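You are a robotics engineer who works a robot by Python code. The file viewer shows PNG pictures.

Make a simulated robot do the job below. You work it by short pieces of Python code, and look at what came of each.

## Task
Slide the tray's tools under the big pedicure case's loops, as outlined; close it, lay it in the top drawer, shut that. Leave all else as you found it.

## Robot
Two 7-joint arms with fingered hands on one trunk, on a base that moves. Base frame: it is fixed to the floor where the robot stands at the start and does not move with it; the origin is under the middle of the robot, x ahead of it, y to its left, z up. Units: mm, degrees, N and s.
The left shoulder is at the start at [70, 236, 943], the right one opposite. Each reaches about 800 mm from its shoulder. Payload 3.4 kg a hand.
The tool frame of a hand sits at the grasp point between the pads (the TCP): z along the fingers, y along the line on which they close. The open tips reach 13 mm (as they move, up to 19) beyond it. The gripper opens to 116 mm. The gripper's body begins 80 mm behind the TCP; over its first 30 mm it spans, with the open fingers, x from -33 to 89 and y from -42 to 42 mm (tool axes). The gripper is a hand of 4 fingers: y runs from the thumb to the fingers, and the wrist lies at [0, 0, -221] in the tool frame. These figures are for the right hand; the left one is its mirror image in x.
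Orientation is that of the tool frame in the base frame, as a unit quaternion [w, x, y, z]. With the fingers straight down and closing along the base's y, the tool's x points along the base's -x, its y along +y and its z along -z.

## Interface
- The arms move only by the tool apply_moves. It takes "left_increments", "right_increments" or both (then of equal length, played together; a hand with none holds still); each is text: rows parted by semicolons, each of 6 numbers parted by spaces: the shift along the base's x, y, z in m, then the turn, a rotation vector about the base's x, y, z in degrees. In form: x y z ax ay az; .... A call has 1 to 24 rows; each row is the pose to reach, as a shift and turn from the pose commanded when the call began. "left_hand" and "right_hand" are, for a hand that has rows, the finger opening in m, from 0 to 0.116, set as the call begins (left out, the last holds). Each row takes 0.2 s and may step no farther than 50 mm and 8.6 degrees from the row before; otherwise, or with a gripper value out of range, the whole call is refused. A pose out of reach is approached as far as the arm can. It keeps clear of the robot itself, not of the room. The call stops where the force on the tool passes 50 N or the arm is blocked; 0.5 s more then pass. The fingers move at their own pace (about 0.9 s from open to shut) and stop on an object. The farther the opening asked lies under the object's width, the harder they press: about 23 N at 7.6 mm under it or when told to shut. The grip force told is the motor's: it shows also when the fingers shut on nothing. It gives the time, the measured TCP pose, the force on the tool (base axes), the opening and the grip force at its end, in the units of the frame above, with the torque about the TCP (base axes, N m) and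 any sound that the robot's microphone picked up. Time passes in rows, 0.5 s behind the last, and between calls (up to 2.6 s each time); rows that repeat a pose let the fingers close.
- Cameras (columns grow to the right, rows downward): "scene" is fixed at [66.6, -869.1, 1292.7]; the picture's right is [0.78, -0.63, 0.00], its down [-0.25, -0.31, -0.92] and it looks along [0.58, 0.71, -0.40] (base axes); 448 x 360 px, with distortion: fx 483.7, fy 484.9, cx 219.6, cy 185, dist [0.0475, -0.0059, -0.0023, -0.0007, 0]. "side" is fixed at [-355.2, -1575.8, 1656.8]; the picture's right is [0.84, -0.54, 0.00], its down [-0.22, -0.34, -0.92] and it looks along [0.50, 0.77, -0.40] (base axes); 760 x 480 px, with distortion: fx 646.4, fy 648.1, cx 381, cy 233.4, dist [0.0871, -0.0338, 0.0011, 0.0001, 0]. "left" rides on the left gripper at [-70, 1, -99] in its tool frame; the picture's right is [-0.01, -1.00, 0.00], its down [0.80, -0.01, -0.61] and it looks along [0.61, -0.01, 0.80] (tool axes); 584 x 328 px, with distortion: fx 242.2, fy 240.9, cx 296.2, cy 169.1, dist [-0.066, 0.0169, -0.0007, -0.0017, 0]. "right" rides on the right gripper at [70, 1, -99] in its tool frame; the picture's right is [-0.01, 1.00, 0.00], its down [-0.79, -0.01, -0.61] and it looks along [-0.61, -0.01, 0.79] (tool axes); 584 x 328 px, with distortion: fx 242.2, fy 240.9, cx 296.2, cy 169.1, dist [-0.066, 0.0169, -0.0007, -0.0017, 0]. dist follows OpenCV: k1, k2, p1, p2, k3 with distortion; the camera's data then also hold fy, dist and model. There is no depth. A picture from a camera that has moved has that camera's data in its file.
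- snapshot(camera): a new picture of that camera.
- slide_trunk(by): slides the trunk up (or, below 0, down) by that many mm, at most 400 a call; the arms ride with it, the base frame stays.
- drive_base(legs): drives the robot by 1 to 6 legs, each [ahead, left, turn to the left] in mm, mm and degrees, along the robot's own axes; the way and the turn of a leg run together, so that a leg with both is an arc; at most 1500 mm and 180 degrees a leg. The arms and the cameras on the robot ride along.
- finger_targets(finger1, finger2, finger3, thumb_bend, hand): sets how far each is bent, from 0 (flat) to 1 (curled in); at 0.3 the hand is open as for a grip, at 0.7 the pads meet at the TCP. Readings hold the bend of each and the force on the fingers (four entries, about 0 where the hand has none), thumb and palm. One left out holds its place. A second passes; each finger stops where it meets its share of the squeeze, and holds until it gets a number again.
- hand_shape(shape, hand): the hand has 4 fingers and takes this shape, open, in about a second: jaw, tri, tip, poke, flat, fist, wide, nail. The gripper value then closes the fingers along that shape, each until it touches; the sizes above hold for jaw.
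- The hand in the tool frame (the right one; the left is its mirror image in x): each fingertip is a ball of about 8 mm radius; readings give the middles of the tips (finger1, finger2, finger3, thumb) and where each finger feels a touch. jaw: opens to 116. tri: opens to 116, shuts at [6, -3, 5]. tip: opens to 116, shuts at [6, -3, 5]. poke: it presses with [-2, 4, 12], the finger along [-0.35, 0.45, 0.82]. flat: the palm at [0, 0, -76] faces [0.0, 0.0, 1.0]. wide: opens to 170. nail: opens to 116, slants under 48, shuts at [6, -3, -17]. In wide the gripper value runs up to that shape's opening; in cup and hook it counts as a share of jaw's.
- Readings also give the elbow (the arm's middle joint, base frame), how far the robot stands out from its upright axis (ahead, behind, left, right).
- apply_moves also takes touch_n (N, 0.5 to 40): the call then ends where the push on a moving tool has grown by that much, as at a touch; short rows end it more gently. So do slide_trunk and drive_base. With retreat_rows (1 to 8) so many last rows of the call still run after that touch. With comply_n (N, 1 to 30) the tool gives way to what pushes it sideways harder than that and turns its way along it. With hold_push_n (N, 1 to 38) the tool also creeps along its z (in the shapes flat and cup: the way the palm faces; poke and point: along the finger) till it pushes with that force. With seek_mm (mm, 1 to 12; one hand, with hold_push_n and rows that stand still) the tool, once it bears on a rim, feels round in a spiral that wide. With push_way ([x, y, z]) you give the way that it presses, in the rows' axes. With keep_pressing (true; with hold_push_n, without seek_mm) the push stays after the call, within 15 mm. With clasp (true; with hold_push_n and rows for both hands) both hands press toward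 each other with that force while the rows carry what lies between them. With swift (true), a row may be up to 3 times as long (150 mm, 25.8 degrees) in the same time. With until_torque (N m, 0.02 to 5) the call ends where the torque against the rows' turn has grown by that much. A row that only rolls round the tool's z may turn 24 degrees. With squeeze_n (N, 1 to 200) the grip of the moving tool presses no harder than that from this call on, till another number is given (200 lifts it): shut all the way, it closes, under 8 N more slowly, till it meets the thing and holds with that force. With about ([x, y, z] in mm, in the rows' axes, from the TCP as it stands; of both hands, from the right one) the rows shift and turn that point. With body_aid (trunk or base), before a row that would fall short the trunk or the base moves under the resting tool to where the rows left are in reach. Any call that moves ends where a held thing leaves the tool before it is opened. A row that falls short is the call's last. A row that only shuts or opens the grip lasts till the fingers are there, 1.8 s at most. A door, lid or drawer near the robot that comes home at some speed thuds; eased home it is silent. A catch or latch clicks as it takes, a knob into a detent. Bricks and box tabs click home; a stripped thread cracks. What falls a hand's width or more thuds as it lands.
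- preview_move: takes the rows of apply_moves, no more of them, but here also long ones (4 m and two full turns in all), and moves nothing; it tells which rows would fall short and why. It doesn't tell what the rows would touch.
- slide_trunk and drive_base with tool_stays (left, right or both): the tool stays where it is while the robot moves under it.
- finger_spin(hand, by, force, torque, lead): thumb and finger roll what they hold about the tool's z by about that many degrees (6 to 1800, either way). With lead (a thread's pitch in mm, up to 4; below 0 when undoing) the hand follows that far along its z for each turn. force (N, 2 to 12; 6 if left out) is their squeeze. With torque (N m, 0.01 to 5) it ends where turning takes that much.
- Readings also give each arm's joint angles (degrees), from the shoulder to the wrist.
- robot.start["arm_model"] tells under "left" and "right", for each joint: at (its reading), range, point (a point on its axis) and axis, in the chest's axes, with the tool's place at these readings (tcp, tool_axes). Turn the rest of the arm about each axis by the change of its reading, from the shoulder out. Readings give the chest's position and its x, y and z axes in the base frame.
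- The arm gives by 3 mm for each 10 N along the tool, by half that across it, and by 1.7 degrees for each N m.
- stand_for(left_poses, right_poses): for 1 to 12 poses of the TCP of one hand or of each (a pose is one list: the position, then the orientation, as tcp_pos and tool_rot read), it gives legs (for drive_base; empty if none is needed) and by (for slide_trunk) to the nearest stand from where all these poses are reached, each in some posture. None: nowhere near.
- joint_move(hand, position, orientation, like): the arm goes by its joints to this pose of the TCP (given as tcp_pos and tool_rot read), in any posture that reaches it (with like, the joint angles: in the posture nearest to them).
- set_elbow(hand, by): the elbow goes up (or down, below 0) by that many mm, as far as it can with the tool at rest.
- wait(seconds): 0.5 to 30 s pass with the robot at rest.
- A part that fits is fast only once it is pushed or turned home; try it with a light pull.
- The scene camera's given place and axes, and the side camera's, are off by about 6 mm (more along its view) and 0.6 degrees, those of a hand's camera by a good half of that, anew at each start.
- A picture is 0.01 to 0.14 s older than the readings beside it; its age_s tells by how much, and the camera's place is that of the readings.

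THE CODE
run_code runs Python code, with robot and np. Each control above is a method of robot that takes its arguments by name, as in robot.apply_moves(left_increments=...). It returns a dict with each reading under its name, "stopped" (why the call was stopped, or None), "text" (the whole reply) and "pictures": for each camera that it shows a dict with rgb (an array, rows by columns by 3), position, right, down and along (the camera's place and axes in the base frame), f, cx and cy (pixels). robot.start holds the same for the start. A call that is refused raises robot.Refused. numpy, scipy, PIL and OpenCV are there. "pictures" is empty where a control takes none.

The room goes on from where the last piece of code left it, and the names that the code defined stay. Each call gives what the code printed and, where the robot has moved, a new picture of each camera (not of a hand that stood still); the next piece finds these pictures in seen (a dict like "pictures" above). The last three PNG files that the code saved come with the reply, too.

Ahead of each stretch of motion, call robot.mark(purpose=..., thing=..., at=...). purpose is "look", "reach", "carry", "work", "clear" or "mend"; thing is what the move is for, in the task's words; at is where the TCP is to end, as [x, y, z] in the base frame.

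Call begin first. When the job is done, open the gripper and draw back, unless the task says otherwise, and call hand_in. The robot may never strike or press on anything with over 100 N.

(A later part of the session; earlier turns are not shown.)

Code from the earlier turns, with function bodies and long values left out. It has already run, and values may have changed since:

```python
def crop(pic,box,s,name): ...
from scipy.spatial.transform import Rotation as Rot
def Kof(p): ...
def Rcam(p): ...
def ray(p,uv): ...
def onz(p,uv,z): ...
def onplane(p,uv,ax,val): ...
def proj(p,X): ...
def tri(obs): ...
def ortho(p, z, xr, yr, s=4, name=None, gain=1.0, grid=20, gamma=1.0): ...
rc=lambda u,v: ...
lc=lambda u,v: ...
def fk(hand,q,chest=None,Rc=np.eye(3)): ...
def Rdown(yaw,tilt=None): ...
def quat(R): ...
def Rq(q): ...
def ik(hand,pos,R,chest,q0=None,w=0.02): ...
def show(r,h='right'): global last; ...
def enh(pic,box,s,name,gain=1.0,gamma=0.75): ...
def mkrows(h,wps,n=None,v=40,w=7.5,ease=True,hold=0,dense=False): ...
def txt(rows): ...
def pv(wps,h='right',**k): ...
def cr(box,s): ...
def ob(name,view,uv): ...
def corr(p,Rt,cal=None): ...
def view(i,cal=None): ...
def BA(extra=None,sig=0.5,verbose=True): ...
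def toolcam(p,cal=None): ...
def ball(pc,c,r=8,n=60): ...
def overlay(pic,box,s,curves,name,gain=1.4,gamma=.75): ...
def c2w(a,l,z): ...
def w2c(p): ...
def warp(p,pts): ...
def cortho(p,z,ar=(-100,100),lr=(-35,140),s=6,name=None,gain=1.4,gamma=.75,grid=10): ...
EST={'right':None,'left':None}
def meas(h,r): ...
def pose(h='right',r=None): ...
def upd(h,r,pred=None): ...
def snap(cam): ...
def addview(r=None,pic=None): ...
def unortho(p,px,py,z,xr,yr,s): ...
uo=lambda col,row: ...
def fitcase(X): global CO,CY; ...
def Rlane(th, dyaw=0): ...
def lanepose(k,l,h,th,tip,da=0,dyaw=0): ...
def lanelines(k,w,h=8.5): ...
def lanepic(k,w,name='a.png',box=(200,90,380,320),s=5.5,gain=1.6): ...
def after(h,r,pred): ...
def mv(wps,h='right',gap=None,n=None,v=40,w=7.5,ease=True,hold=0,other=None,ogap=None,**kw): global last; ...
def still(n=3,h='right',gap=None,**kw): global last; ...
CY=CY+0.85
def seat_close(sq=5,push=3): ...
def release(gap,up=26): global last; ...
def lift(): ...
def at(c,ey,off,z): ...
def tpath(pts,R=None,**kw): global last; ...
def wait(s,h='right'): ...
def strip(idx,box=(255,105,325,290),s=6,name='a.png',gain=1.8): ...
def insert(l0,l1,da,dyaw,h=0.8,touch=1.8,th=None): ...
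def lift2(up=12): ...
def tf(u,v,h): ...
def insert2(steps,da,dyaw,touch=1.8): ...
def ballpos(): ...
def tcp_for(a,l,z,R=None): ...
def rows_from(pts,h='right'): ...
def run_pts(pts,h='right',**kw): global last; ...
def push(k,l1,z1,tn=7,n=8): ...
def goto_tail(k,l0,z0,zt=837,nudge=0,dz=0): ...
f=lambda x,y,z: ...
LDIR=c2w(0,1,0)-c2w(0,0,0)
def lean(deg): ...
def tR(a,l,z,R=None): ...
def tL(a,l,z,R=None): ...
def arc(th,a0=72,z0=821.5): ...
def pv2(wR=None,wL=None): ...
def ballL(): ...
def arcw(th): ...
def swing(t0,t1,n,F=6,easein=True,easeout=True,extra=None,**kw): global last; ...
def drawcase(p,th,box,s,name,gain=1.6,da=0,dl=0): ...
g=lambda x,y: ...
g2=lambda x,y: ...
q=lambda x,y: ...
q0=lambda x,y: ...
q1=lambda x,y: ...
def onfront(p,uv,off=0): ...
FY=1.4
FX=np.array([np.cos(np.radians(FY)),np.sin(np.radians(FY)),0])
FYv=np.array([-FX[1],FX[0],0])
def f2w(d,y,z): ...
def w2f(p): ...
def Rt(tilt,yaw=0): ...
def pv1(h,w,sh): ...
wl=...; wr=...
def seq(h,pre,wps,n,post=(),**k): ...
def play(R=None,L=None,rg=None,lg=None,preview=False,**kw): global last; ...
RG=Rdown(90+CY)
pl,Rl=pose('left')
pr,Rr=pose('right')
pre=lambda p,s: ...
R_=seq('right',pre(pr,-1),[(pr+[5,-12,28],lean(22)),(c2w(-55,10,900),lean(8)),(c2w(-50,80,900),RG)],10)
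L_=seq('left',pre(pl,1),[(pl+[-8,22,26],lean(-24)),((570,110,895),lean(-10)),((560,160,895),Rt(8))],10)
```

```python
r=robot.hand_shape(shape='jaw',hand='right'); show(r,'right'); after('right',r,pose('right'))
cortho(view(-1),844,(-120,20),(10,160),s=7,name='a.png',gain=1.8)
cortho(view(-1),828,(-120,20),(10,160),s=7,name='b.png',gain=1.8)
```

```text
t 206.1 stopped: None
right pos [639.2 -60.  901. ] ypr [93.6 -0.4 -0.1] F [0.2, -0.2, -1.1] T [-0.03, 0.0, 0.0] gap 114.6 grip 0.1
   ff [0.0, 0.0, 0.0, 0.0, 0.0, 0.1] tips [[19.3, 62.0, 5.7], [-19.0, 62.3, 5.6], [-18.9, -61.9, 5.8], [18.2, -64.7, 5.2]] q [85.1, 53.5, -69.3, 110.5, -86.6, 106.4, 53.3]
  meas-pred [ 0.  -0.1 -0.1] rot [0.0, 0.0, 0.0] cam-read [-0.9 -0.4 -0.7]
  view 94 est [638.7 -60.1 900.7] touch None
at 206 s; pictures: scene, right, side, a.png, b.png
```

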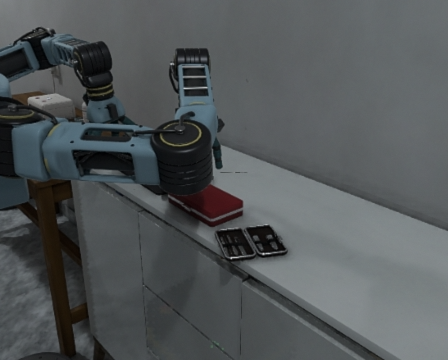

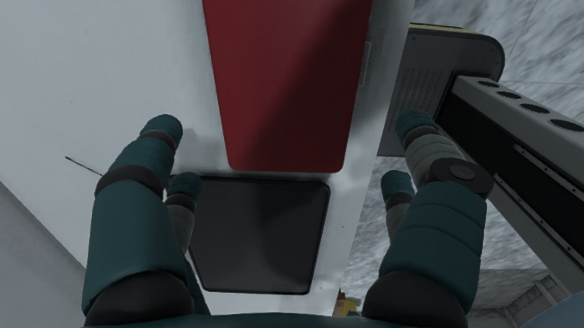

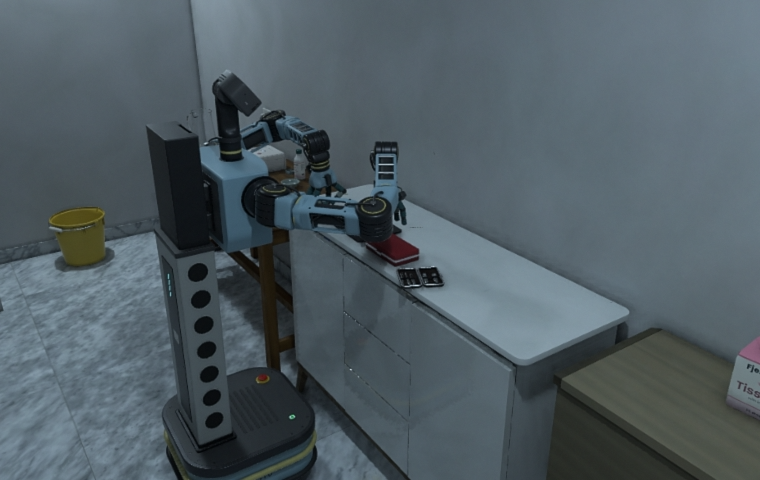

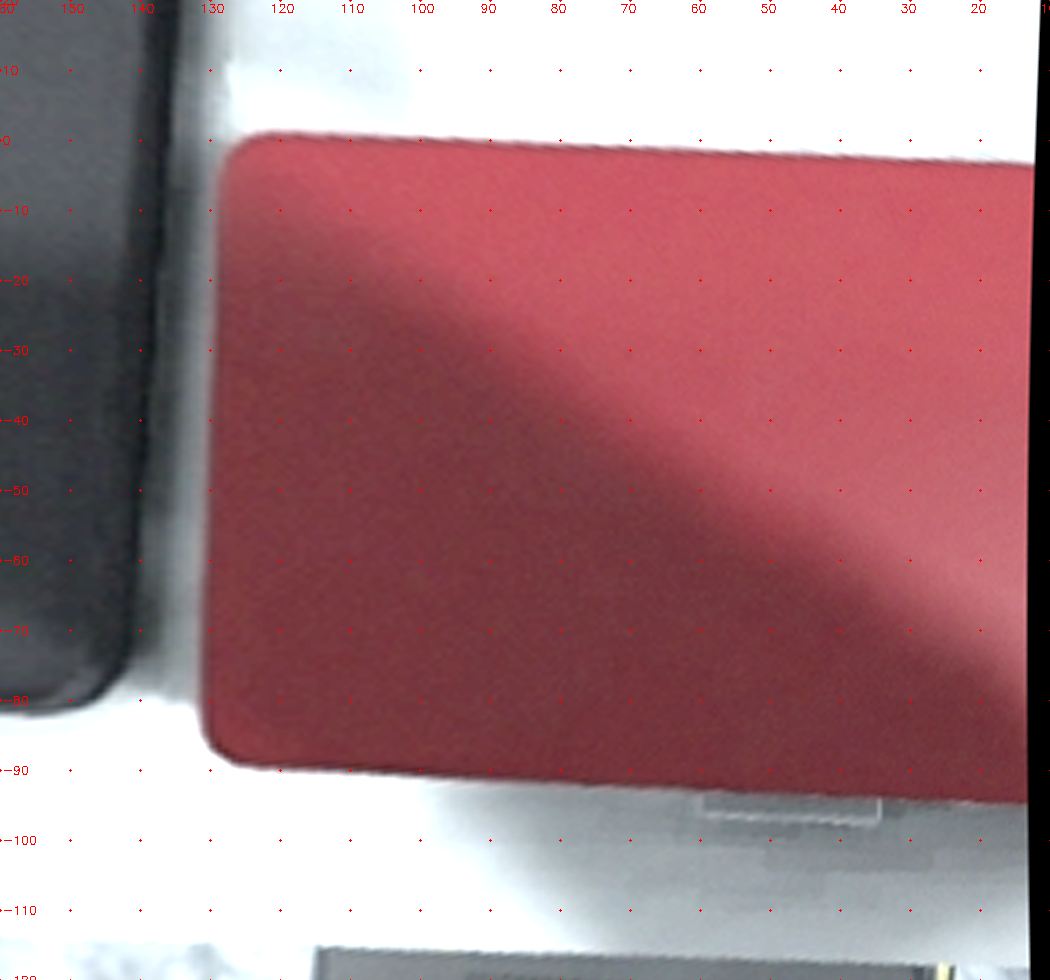

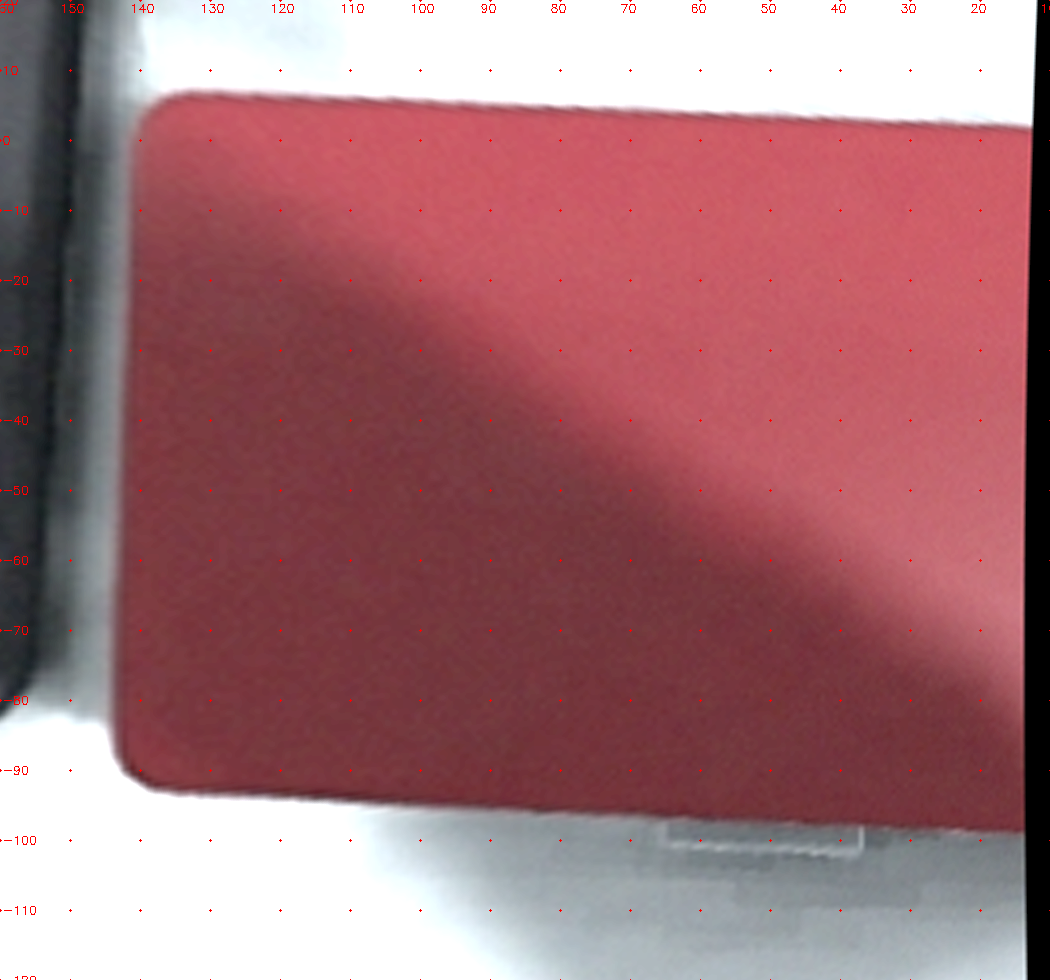

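```python
RG=Rdown(91.0); G=c2w(-45.4,95,829.5)
r=mv([(G+[0,-2,32],RG),(G,RG)],n=7,gap=116)
r=still(5,gap=70,squeeze_n=25)
print(r.get('right_touch'))
sc=snap('scene'); enh(sc,(140,140,300,260),8,'a.png',1.4)
```

```text
t 208.0 stopped: None
right pos [640.5 -47.  828.7] ypr [91.1 -0.1  0.1] F [-0.5, 0.4, -0.2] T [0.02, 0.01, 0.02] gap 115.2 grip 0.0
   ff [0.0, 0.1, 0.0, 0.0, 0.1, 0.1] tips [[18.4, 66.5, 5.0], [-19.1, 65.6, 5.2], [-18.4, -65.7, 5.1], [19.2, -65.9, 3.8]] q [77.9, 52.8, -73.9, 112.0, -94.4, 98.6, 56.8]
  > right joints allow a turn about the tool's z of: [110.0, -220.0]
  meas-pred [-1.4 -0.5  0.1] rot [0.08, 0.08, 0.13] cam-read [ 0.7 -1.4  1.8]
  view 95 est [641.4 -47.5 829.6] touch None
t 209.8 stopped: None
right pos [640.6 -46.7 828.4] ypr [91.1 -0.2 -0. ] F [-0.2, -0.7, 0.3] T [0.04, -0.05, 0.04] gap 85.3 grip 23.0
   ff [22.7, 23.1, 20.7, 0.1, 25.1, 0.1] tips [[18.4, 51.8, 5.2], [-18.5, 51.9, 5.4], [-18.9, -50.0, 5.2], [18.5, -50.0, 4.4]] q [77.8, 52.8, -73.9, 112.1, -94.5, 98.4, 56.8]
  > right joints allow a turn about the tool's z of: [110.0, -220.0]
  meas-pred [-0.4  0.1 -0.2] rot [0.11, -0.05, 0.05] cam-read [ 0.7 -1.3  1.9]
  view 96 est [641.1 -47.4 829.4] touch [[19.2, 46.1, 2.9], [-19.2, 47.2, 1.8], [-18.6, -44.7, 3.4], [17.8, -44.8, 3.6]]
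  meanF [0.18, -0.01, 0.08]
[[19.2, 46.1, 2.9], [-19.2, 47.2, 1.8], [-18.6, -44.7, 3.4], [17.8, -44.8, 3.6]]
at 210 s; pictures: scene, right, side, a.png
```

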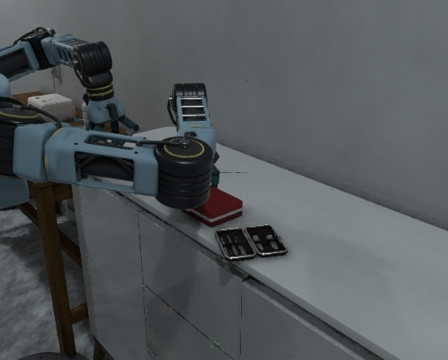

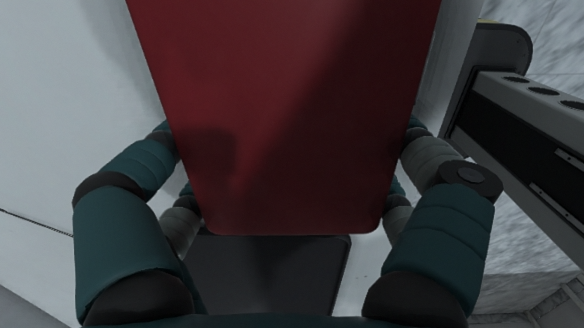

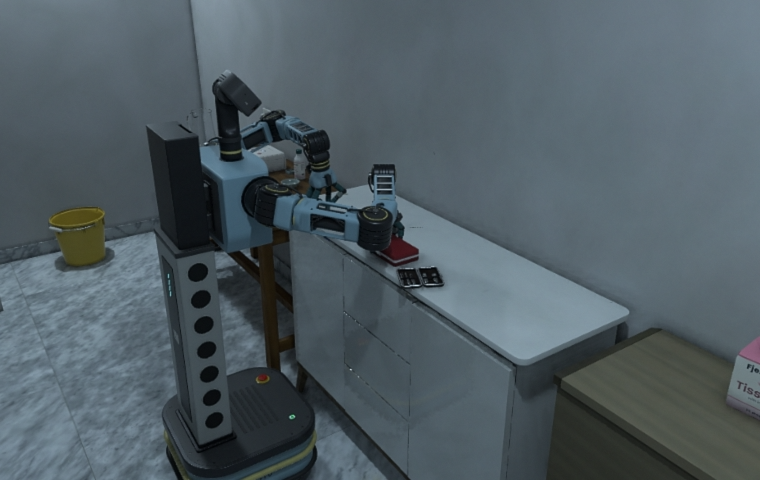

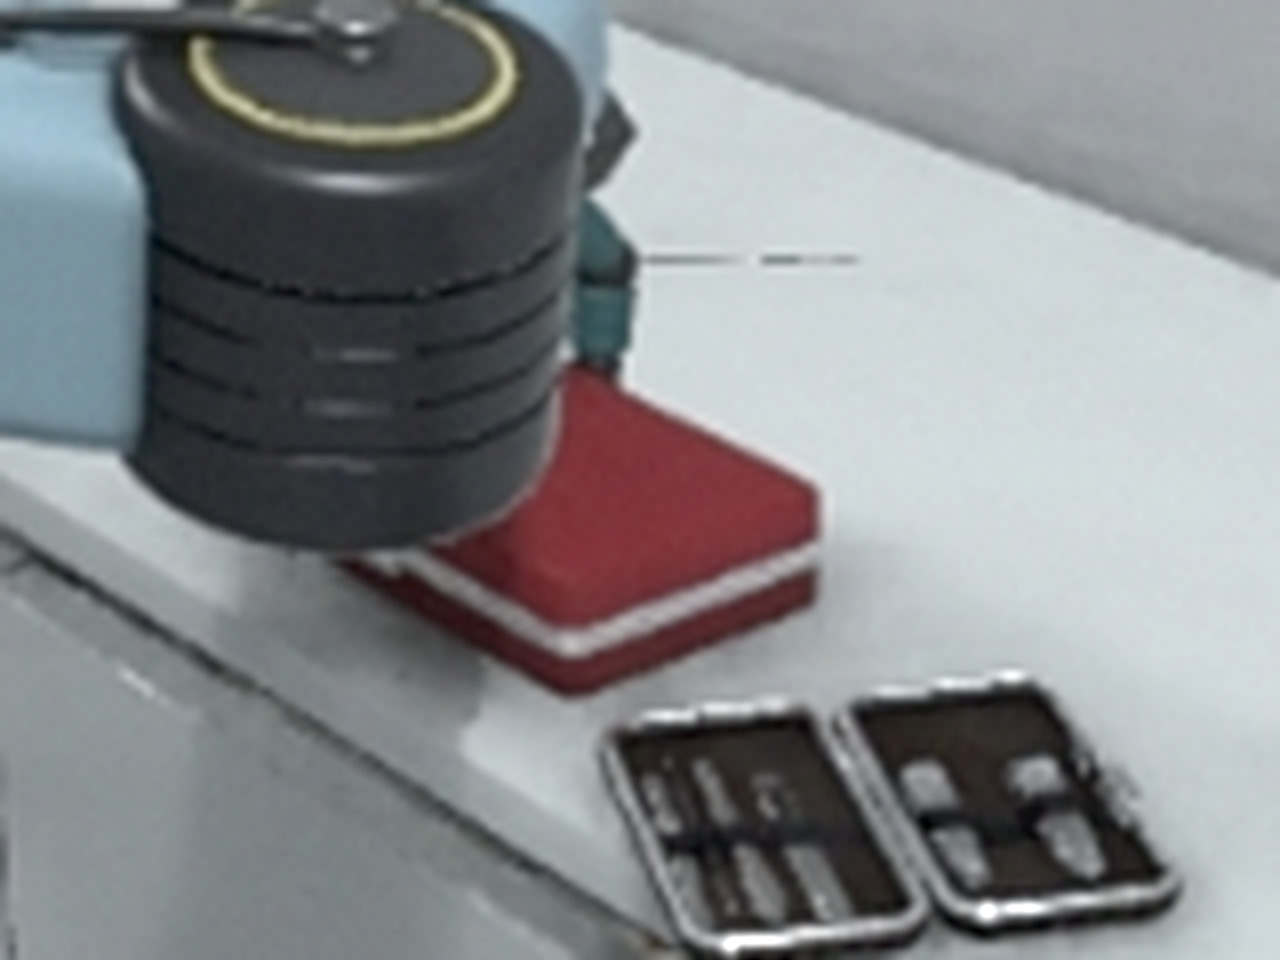

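```python
robot.mark(purpose='carry',thing='big pedicure case (toward the top drawer)',at=[440,-150,900])
pr,Rr=pose('right')
r=mv([(pr+[0,0,30],None),(pr+[0,-30,64],None),((641,-150,902),Rdown(91.4))],n=9)
sc=snap('scene'); enh(sc,(140,120,320,260),7,'a.png',1.4)
print(r.get('right_touch'))
```

```text
t 212.1 stopped: None
right pos [ 640.5 -148.3  901.6] ypr [91.   0.2 -0.2] F [0.2, -0.3, -2.5] T [0.1, 0.01, 0.0] gap 85.3 grip 23.0
   ff [23.0, 22.5, 20.7, 0.1, 25.1, 0.1] tips [[18.4, 51.8, 5.2], [-18.5, 51.9, 5.4], [-18.9, -50.0, 5.2], [18.5, -50.0, 4.4]] q [82.9, 65.7, -66.6, 108.8, -87.5, 106.9, 41.7]
  > right joints allow a turn about the tool's z of: [130.0, -210.0]
  meas-pred [-0.   1.4 -0.5] rot [-0.16, -0.16, -0.43] cam-read [ 1.  -0.6 -0.2]
  view 97 est [ 641.  -149.2  901.7] touch [[19.1, 46.9, 3.0], [-18.8, 47.4, 0.9], [-18.9, -45.6, 4.2], [19.6, -45.2, 4.6]]
[[19.1, 46.9, 3.0], [-18.8, 47.4, 0.9], [-18.9, -45.6, 4.2], [19.6, -45.2, 4.6]]
at 212 s; pictures: scene, right, side, a.png
```

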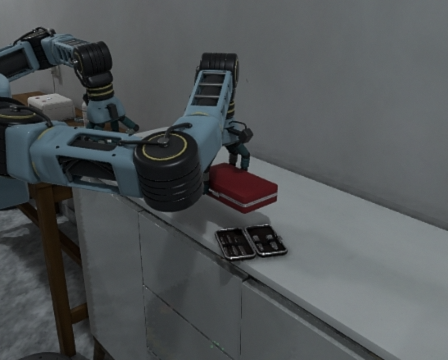

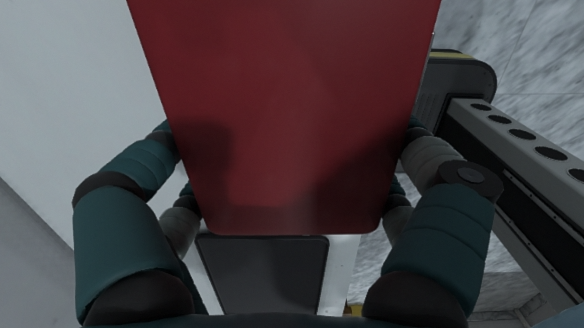

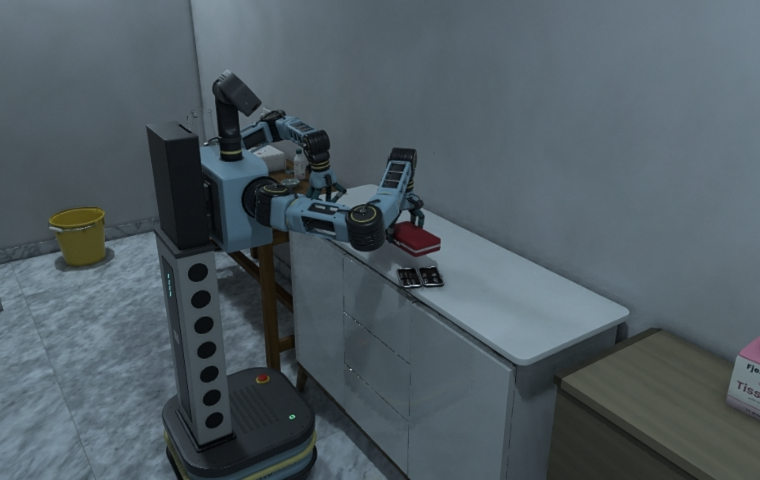

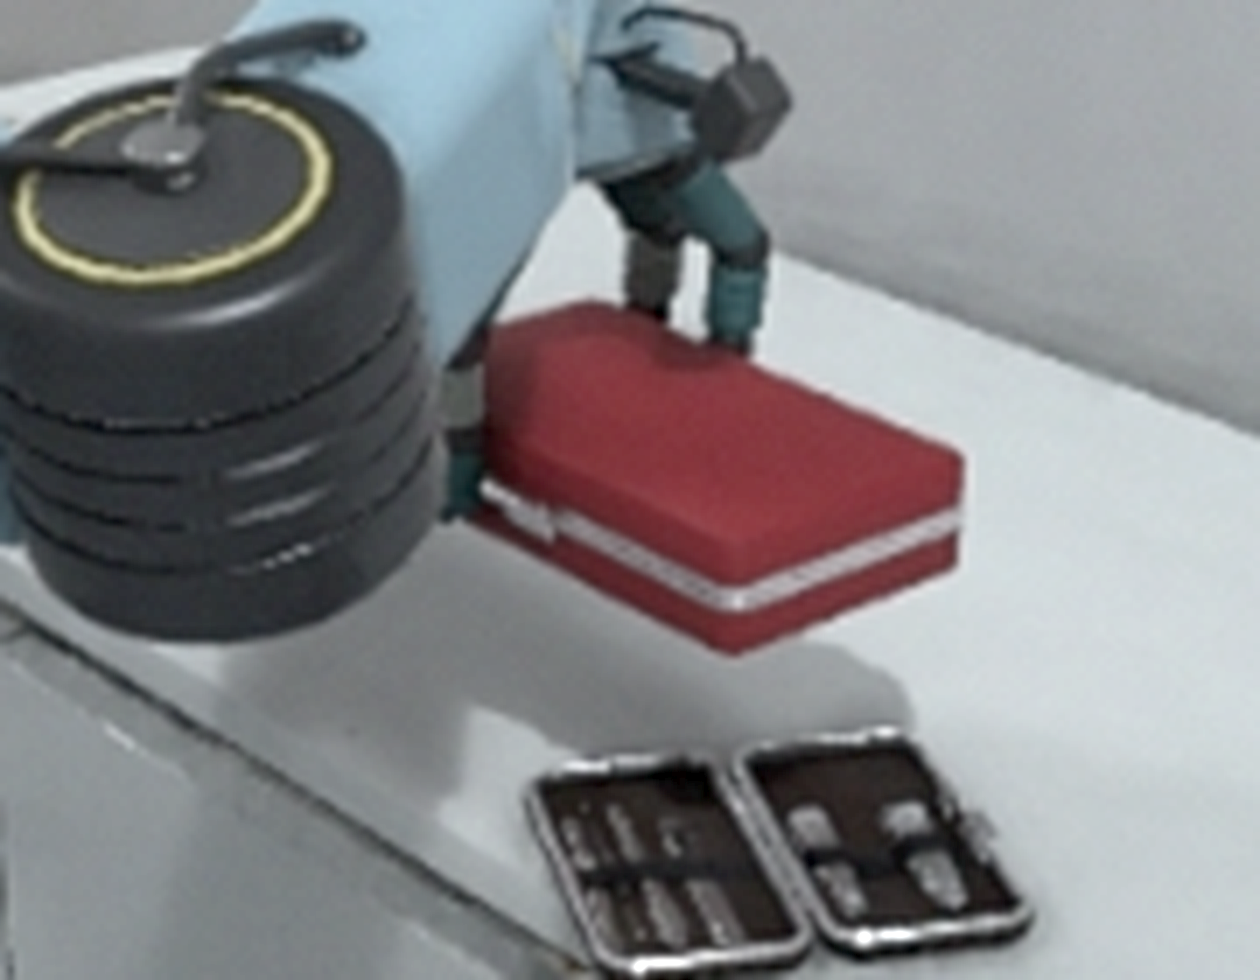

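```python
r=robot.drive_base(legs=[[-200,0,0]]); show(r,'both'); EST['left']=None; EST['right']=None
print([l for l in r['text'].split('\n') if l.startswith(('robot x','chest','stands'))])
after('right',r,None); after('left',r,None)
pl,Rl=pose('left')
L_=seq('left',[],[(f2w(-130,60,810),Rt(38)),(f2w(-75,10,735),Rt(62))],9)
play(None,L_,preview=True)
lf=snap('left'); enh(lf,(0,0,584,328),2.2,'a.png',1.4)
```

```text
t 225.9 stopped: None
left pos [356.4 159.2 897.3] ypr [91.   0.2 -8.1] F [-0.6, 0.0, 0.5] T [0.04, -0.01, 0.02] gap 0.2 grip 0.1
   ff [0.0, 0.0, 0.0, 0.1, 0.1, 0.1] tips [[-19.0, 12.9, -20.9], [19.0, 12.3, -20.4], [18.8, -12.1, -20.9], [-1.0, 0.0, 5.7]] q [103.2, 22.3, -86.9, 117.2, -83.6, 92.2, 96.6]
right pos [ 438.3 -151.2  900.2] ypr [90.6  0.1 -0.1] F [-0.6, -0.8, -2.2] T [0.08, 0.0, 0.0] gap 85.3 grip 22.5
   ff [23.7, 23.5, 21.7, 0.0, 25.3, 0.0] tips [[18.4, 51.8, 5.2], [-18.5, 51.9, 5.4], [-18.9, -50.0, 5.2], [19.6, -49.9, 4.1]] q [82.9, 65.8, -66.6, 108.7, -87.6, 107.0, 41.6]
['robot x, y, heading: [-1.4, 152.8, -0.2]', 'stands out: [512.0, 263.0, 366.0, 547.0]', 'chest position: [-0.1, 152.2, 1039.1]', 'chest axes: [[1.0, -0.0061, -0.0032], [0.0061, 1.0, 0.0012], [0.0032, -0.0013, 1.0]]']
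  view 98 est [ 438.4 -150.7  901.1] touch [[19.3, 46.4, 3.6], [-19.7, 46.9, 1.9], [-19.1, -45.1, 4.2], [18.6, -45.0, 3.7]]
every row is in reach
at 226 s; pictures: scene, right, left, side, a.png
```

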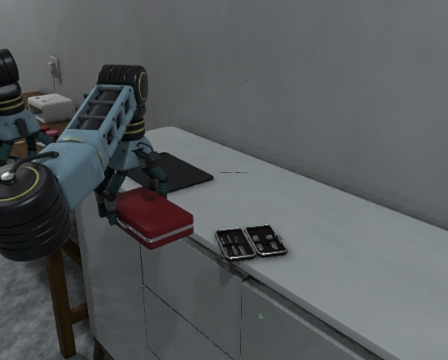

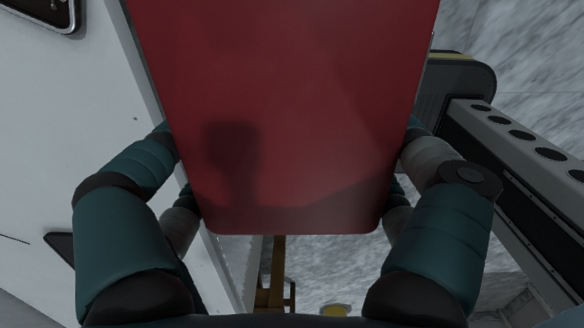

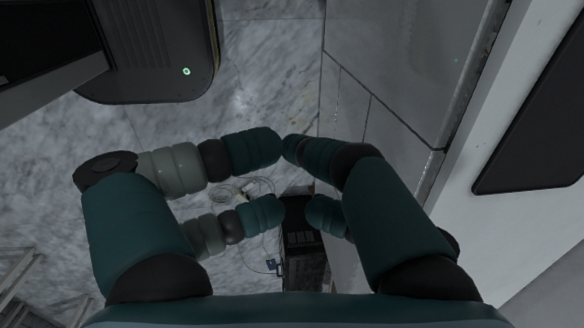

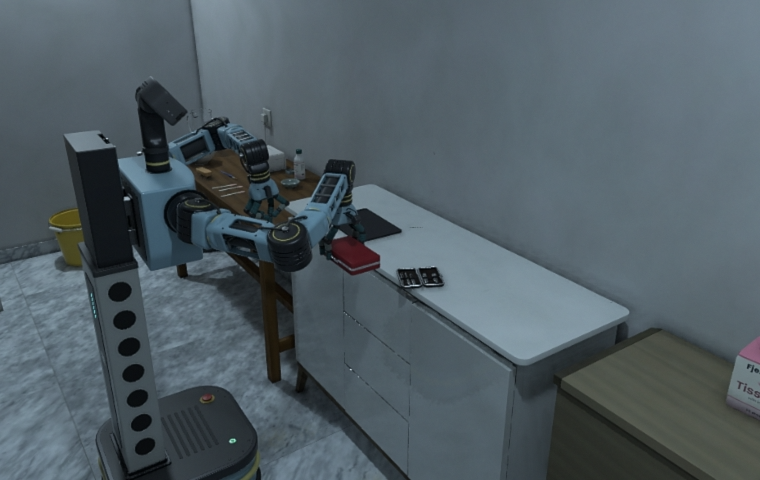

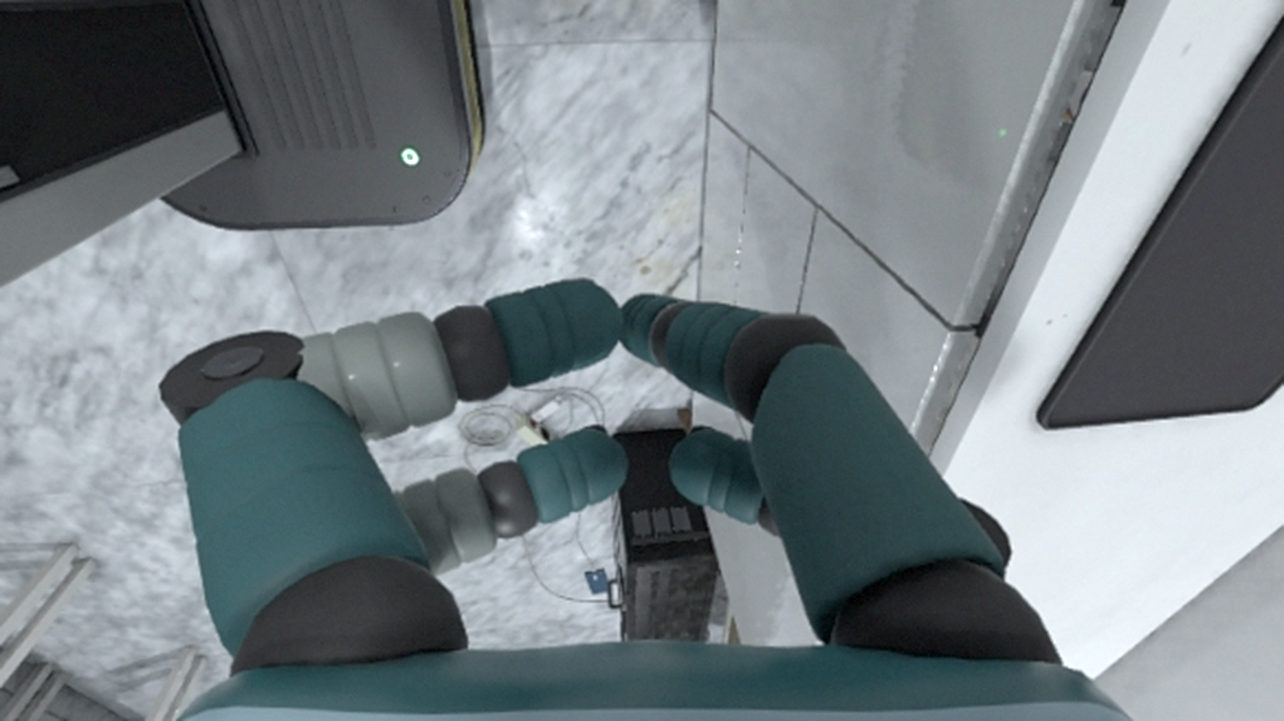

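```python
robot.mark(purpose='reach',thing='top drawer (its front)',at=f2w(-16,5,732).round(1).tolist())
r=robot.hand_shape(shape='jaw',hand='left'); last=r
L_=seq('left',[],[(f2w(-125,55,805),Rt(38)),(f2w(-42,5,732),Rt(64))],10)
r=play(None,L_,lg=6)
lf=snap('left'); enh(lf,(0,0,584,328),2.3,'a.png',1.5)
print(w2f(pose('left')[0]))
```

```text
t 229.5 stopped: None
left pos [514.9   3.3 732.3] ypr [ 91.2  -0.3 -63.9] F [0.2, 0.1, 0.9] T [0.01, 0.0, -0.02] gap 4.3 grip 0.0
   ff [0.0, 0.1, 0.0, 0.1, 0.0, 0.1] tips [[-19.1, 9.2, 3.6], [19.3, 9.7, 4.2], [20.0, -10.0, 4.3], [-18.6, -10.2, 4.9]] q [82.9, -22.6, -124.4, 71.1, -150.6, 81.4, 121.4]
  > left joints allow a turn about the tool's z of: [290.0, -60.0]
  meas-pred [-0.8 -0.7  0.3] rot [0.33, 0.06, -0.24] 
[-42.5   4.6 732.2]
at 229 s; pictures: scene, left, side, a.png
```

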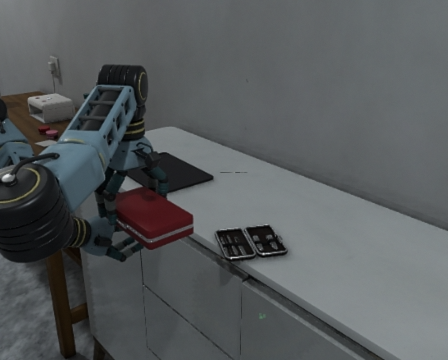

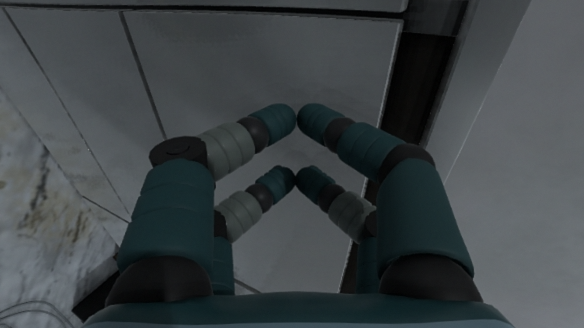

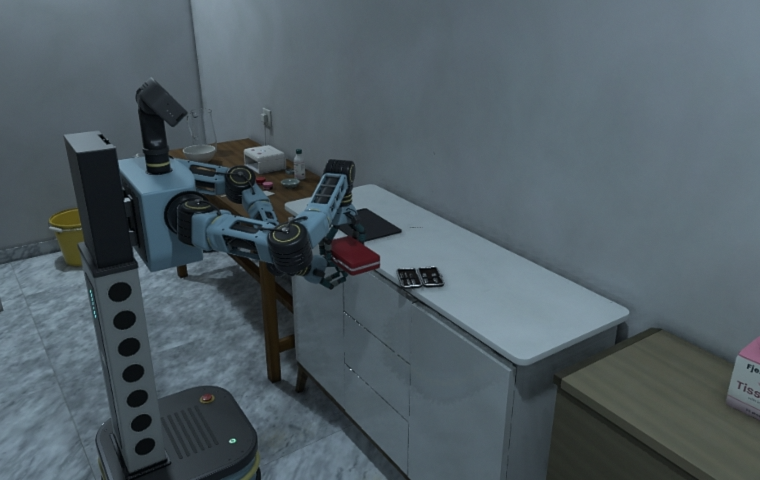

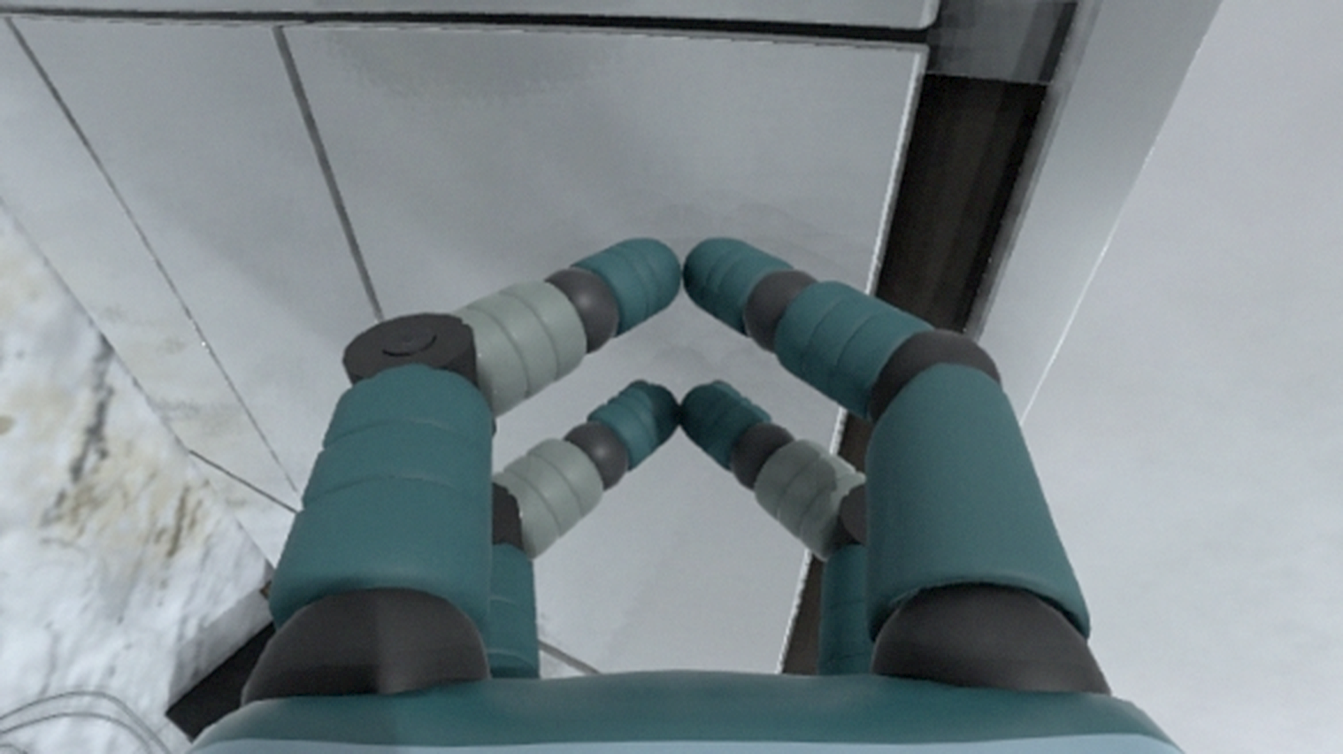

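```python
robot.mark(purpose='work',thing='top drawer (press to open it)',at=f2w(-8,5,732).round(1).tolist())
ds=[-37,-32,-27,-23,-20,-18,-16,-14,-12,-10,-8,-7,-7]
pl,Rl=pose('left'); d0=w2f(pl)[0]
L_=seq('left',[(pl+(d-d0)*FX,None) for d in ds],[],0)
r=play(None,L_,lg=0,touch_n=18)
print(w2f(pose('left')[0]),r.get('left_touch'))
lf=snap('left'); enh(lf,(0,0,584,328),2.3,'a.png',1.5)
```

```text
t 232.3 stopped: None
left pos [547.1   4.3 732.6] ypr [ 91.   -0.3 -63.8] F [-7.5, 2.0, 1.2] T [0.0, -0.02, -0.03] gap 0.0 grip 23.7
   ff [0.0, 0.0, 0.1, 0.0, 0.1, 0.0] tips [[-19.0, 4.7, 3.9], [18.7, 4.6, 4.4], [19.2, -4.4, 3.6], [-19.0, -3.9, 2.5]] q [81.8, -22.7, -124.7, 64.0, -150.7, 75.5, 118.2]
  > left joints allow a turn about the tool's z of: [290.0, -60.0]
  meas-pred [-3.6 -0.1  0.4] rot [0.1, 0.14, -0.21] 
[-10.6   4.6 732.6] None
at 232 s; pictures: scene, left, side, a.png
```

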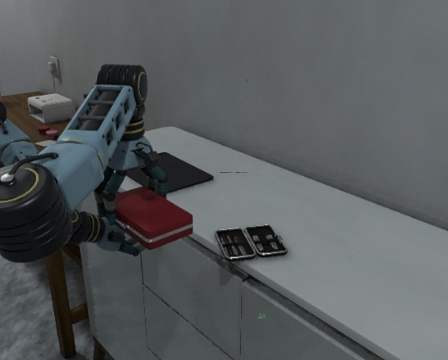

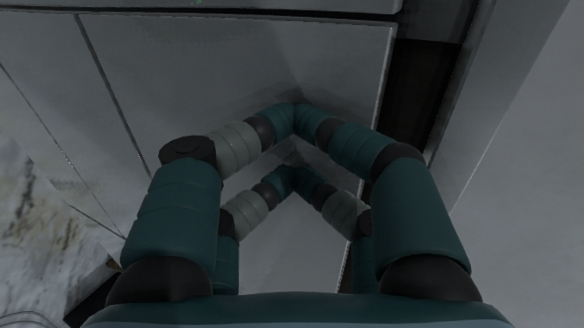

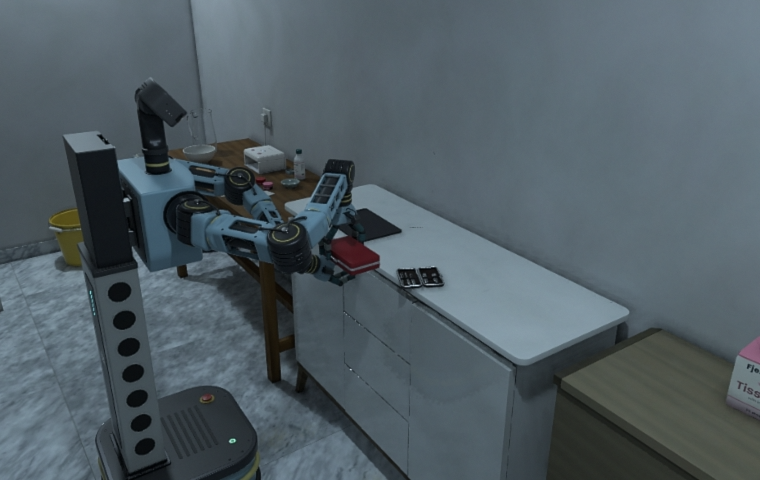

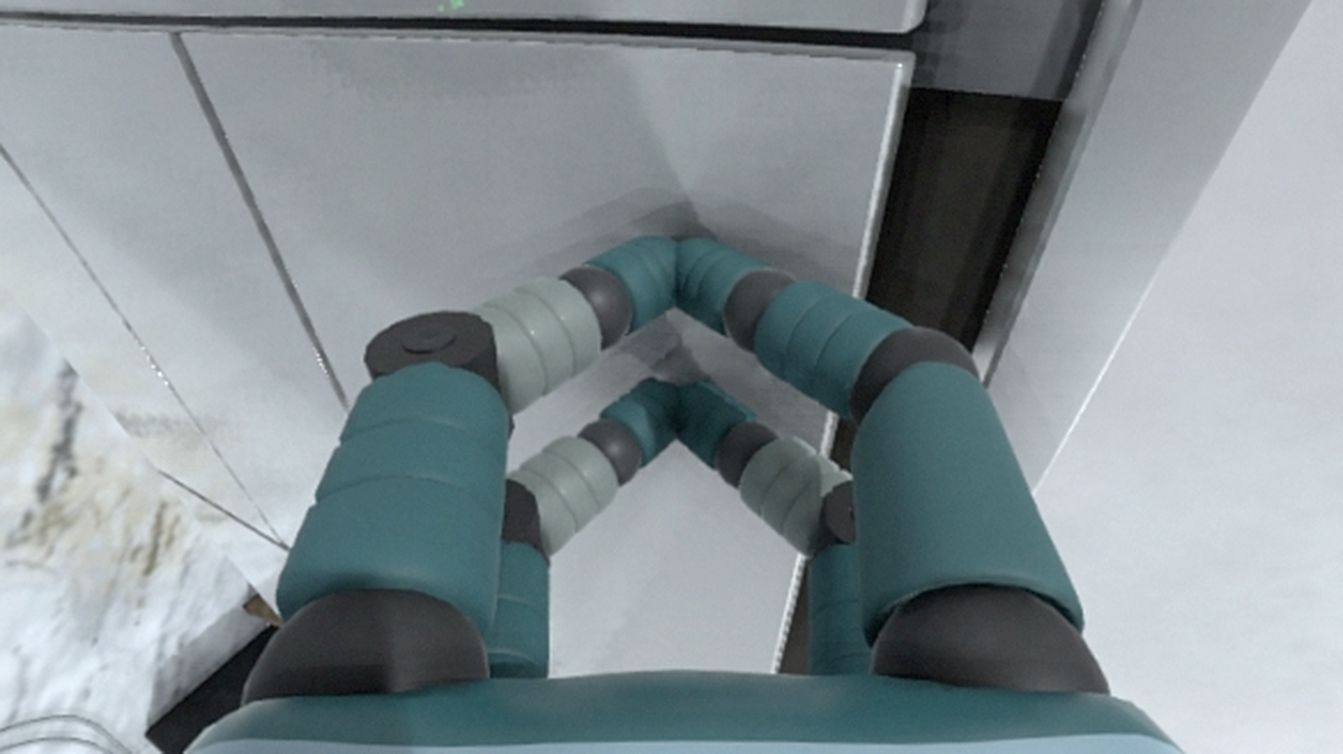

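```python
print(r['text'])
enh(lf,(370,0,490,60),11,'a.png',1.7)
q=lambda x,y:(x/2.3-.5,y/2.3-.5)
for nm,uv in (('drawer corner',(903,56)),('door corner',(920,27)),('seam end',(175,35))):
    print(nm,[w2f(onplane(lf,q(*uv),0,x)).round(1).tolist() for x in (552,556,560,564)])
print(lf['position'])
```

```text
t: 232.3
left_tcp_pos: [547.1, 4.3, 732.6]
left_tool_rot: [-0.379, 0.605, -0.596, 0.369]
left_force: [-7.5, 2.0, 1.2]
left_wrist_torque: [0.0, -0.02, -0.03]
left_finger_gap: 0.0
left_grip_force: 23.7
left_shape: jaw
left_bend: [0.71, 0.71, 0.72, 0.71]
left_finger forces: [0.0, 0.0, 0.1, 0.0, 0.1, 0.0]
left_fingertips: [[-19.0, 4.7, 3.9], [18.7, 4.6, 4.4], [19.2, -4.4, 3.6], [-19.0, -3.9, 2.5]]
left_joint angles: [81.8, -22.7, -124.7, 64.0, -150.7, 75.5, 118.2]
left_elbow: [306.3, 261.4, 984.3]
right_tcp_pos: [437.2, -150.4, 901.7]
right_tool_rot: [0.0, 0.711, -0.703, 0.002]
right_force: [-0.2, 0.3, -1.2]
right_wrist_torque: [0.12, 0.04, 0.01]
right_finger_gap: 85.3
right_grip_force: 23.2
right_shape: jaw
right_bend: [0.4, 0.4, 0.41, 0.42]
right_finger forces: [23.7, 23.4, 21.9, 0.0, 25.3, 0.1]
right_fingertips: [[18.4, 51.8, 5.2], [-18.5, 51.9, 5.4], [-18.9, -50.0, 5.2], [19.6, -49.9, 4.1]]
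right_touch: [[18.9, 47.3, 3.0], [-19.2, 47.4, 2.2], [-19.6, -45.2, 4.6], [18.9, -44.7, 4.2]]
right_joint angles: [83.5, 65.5, -66.7, 108.5, -87.3, 107.3, 41.7]
right_elbow: [201.9, -323.3, 1033.2]
left joints allow a turn about the tool's z of: [290.0, -60.0]
trunk travel left (down, up): [-546.0, 394.0]
robot x, y, heading: [-1.4, 152.8, -0.2]
stands out: [567.0, 263.0, 303.0, 547.0]
chest position: [-1.9, 151.5, 1037.2]
chest axes: [[1.0, -0.0061, -0.0014], [0.0061, 1.0, 0.0017], [0.0014, -0.0018, 1.0]]
drawer corner [[-4.2, 64.1, 764.4], [-0.2, 63.7, 763.9], [3.8, 63.4, 763.5], [7.8, 63.0, 763.0]]
door corner [[-4.1, 67.8, 765.9], [-0.1, 67.6, 765.5], [3.9, 67.4, 765.1], [7.9, 67.2, 764.7]]
seam end [[-4.3, 62.2, 572.9], [-0.3, 61.7, 564.5], [3.7, 61.3, 556.1], [7.7, 60.8, 547.6]]
[455.7  70.5 775.9]
at 232 s; pictures: a.png
```

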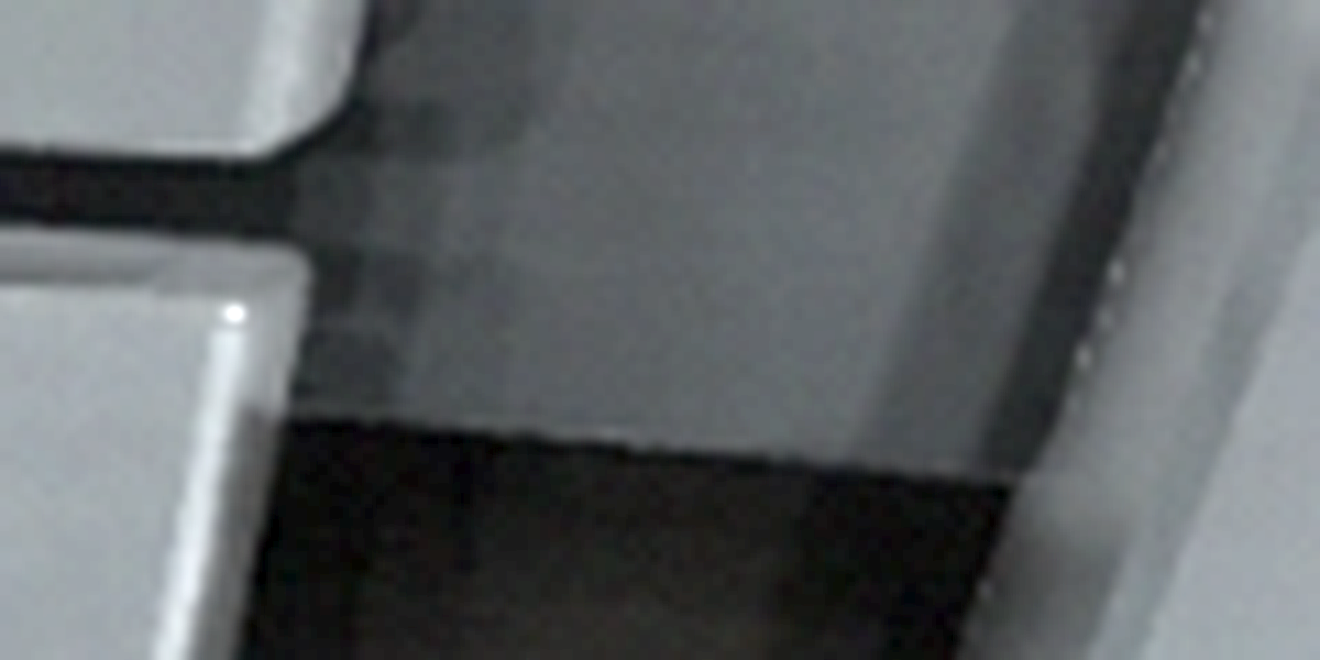

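```python
lfA=lf
pl,Rl=pose('left')
L_=seq('left',[(pl+d*FX,None) for d in (2,4,6,7.5,9,10,10,10)],[],0)
r=play(None,L_,touch_n=18)
print(w2f(pose('left')[0]),r.get('left_touch'),r.get('left_mean force'))
lf=snap('left'); enh(lf,(370,0,490,60),11,'a.png',1.7)
```

```text
t 234.3 stopped: None
left pos [551.7   3.1 734.3] ypr [ 91.5  -0.2 -63.8] F [-23.9, 2.5, 6.2] T [0.03, 0.04, 0.23] gap 0.0 grip 22.9
   ff [0.0, 0.1, 0.1, 0.1, 0.1, 0.0] tips [[-19.4, 8.6, 4.7], [19.0, 7.8, 5.1], [18.6, -1.1, 0.7], [-18.9, -0.5, 1.1]] q [81.4, -23.2, -124.5, 61.8, -150.2, 74.5, 117.1]
  > left joints allow a turn about the tool's z of: [0.0, -60.0]
  meas-pred [-5.4 -1.4  1.7] rot [-0.12, -0.0, 0.5] 
[ -6.    3.3 734.3] None [-25.1, 3.59, 5.72]
at 234 s; pictures: scene, left, side, a.png
```

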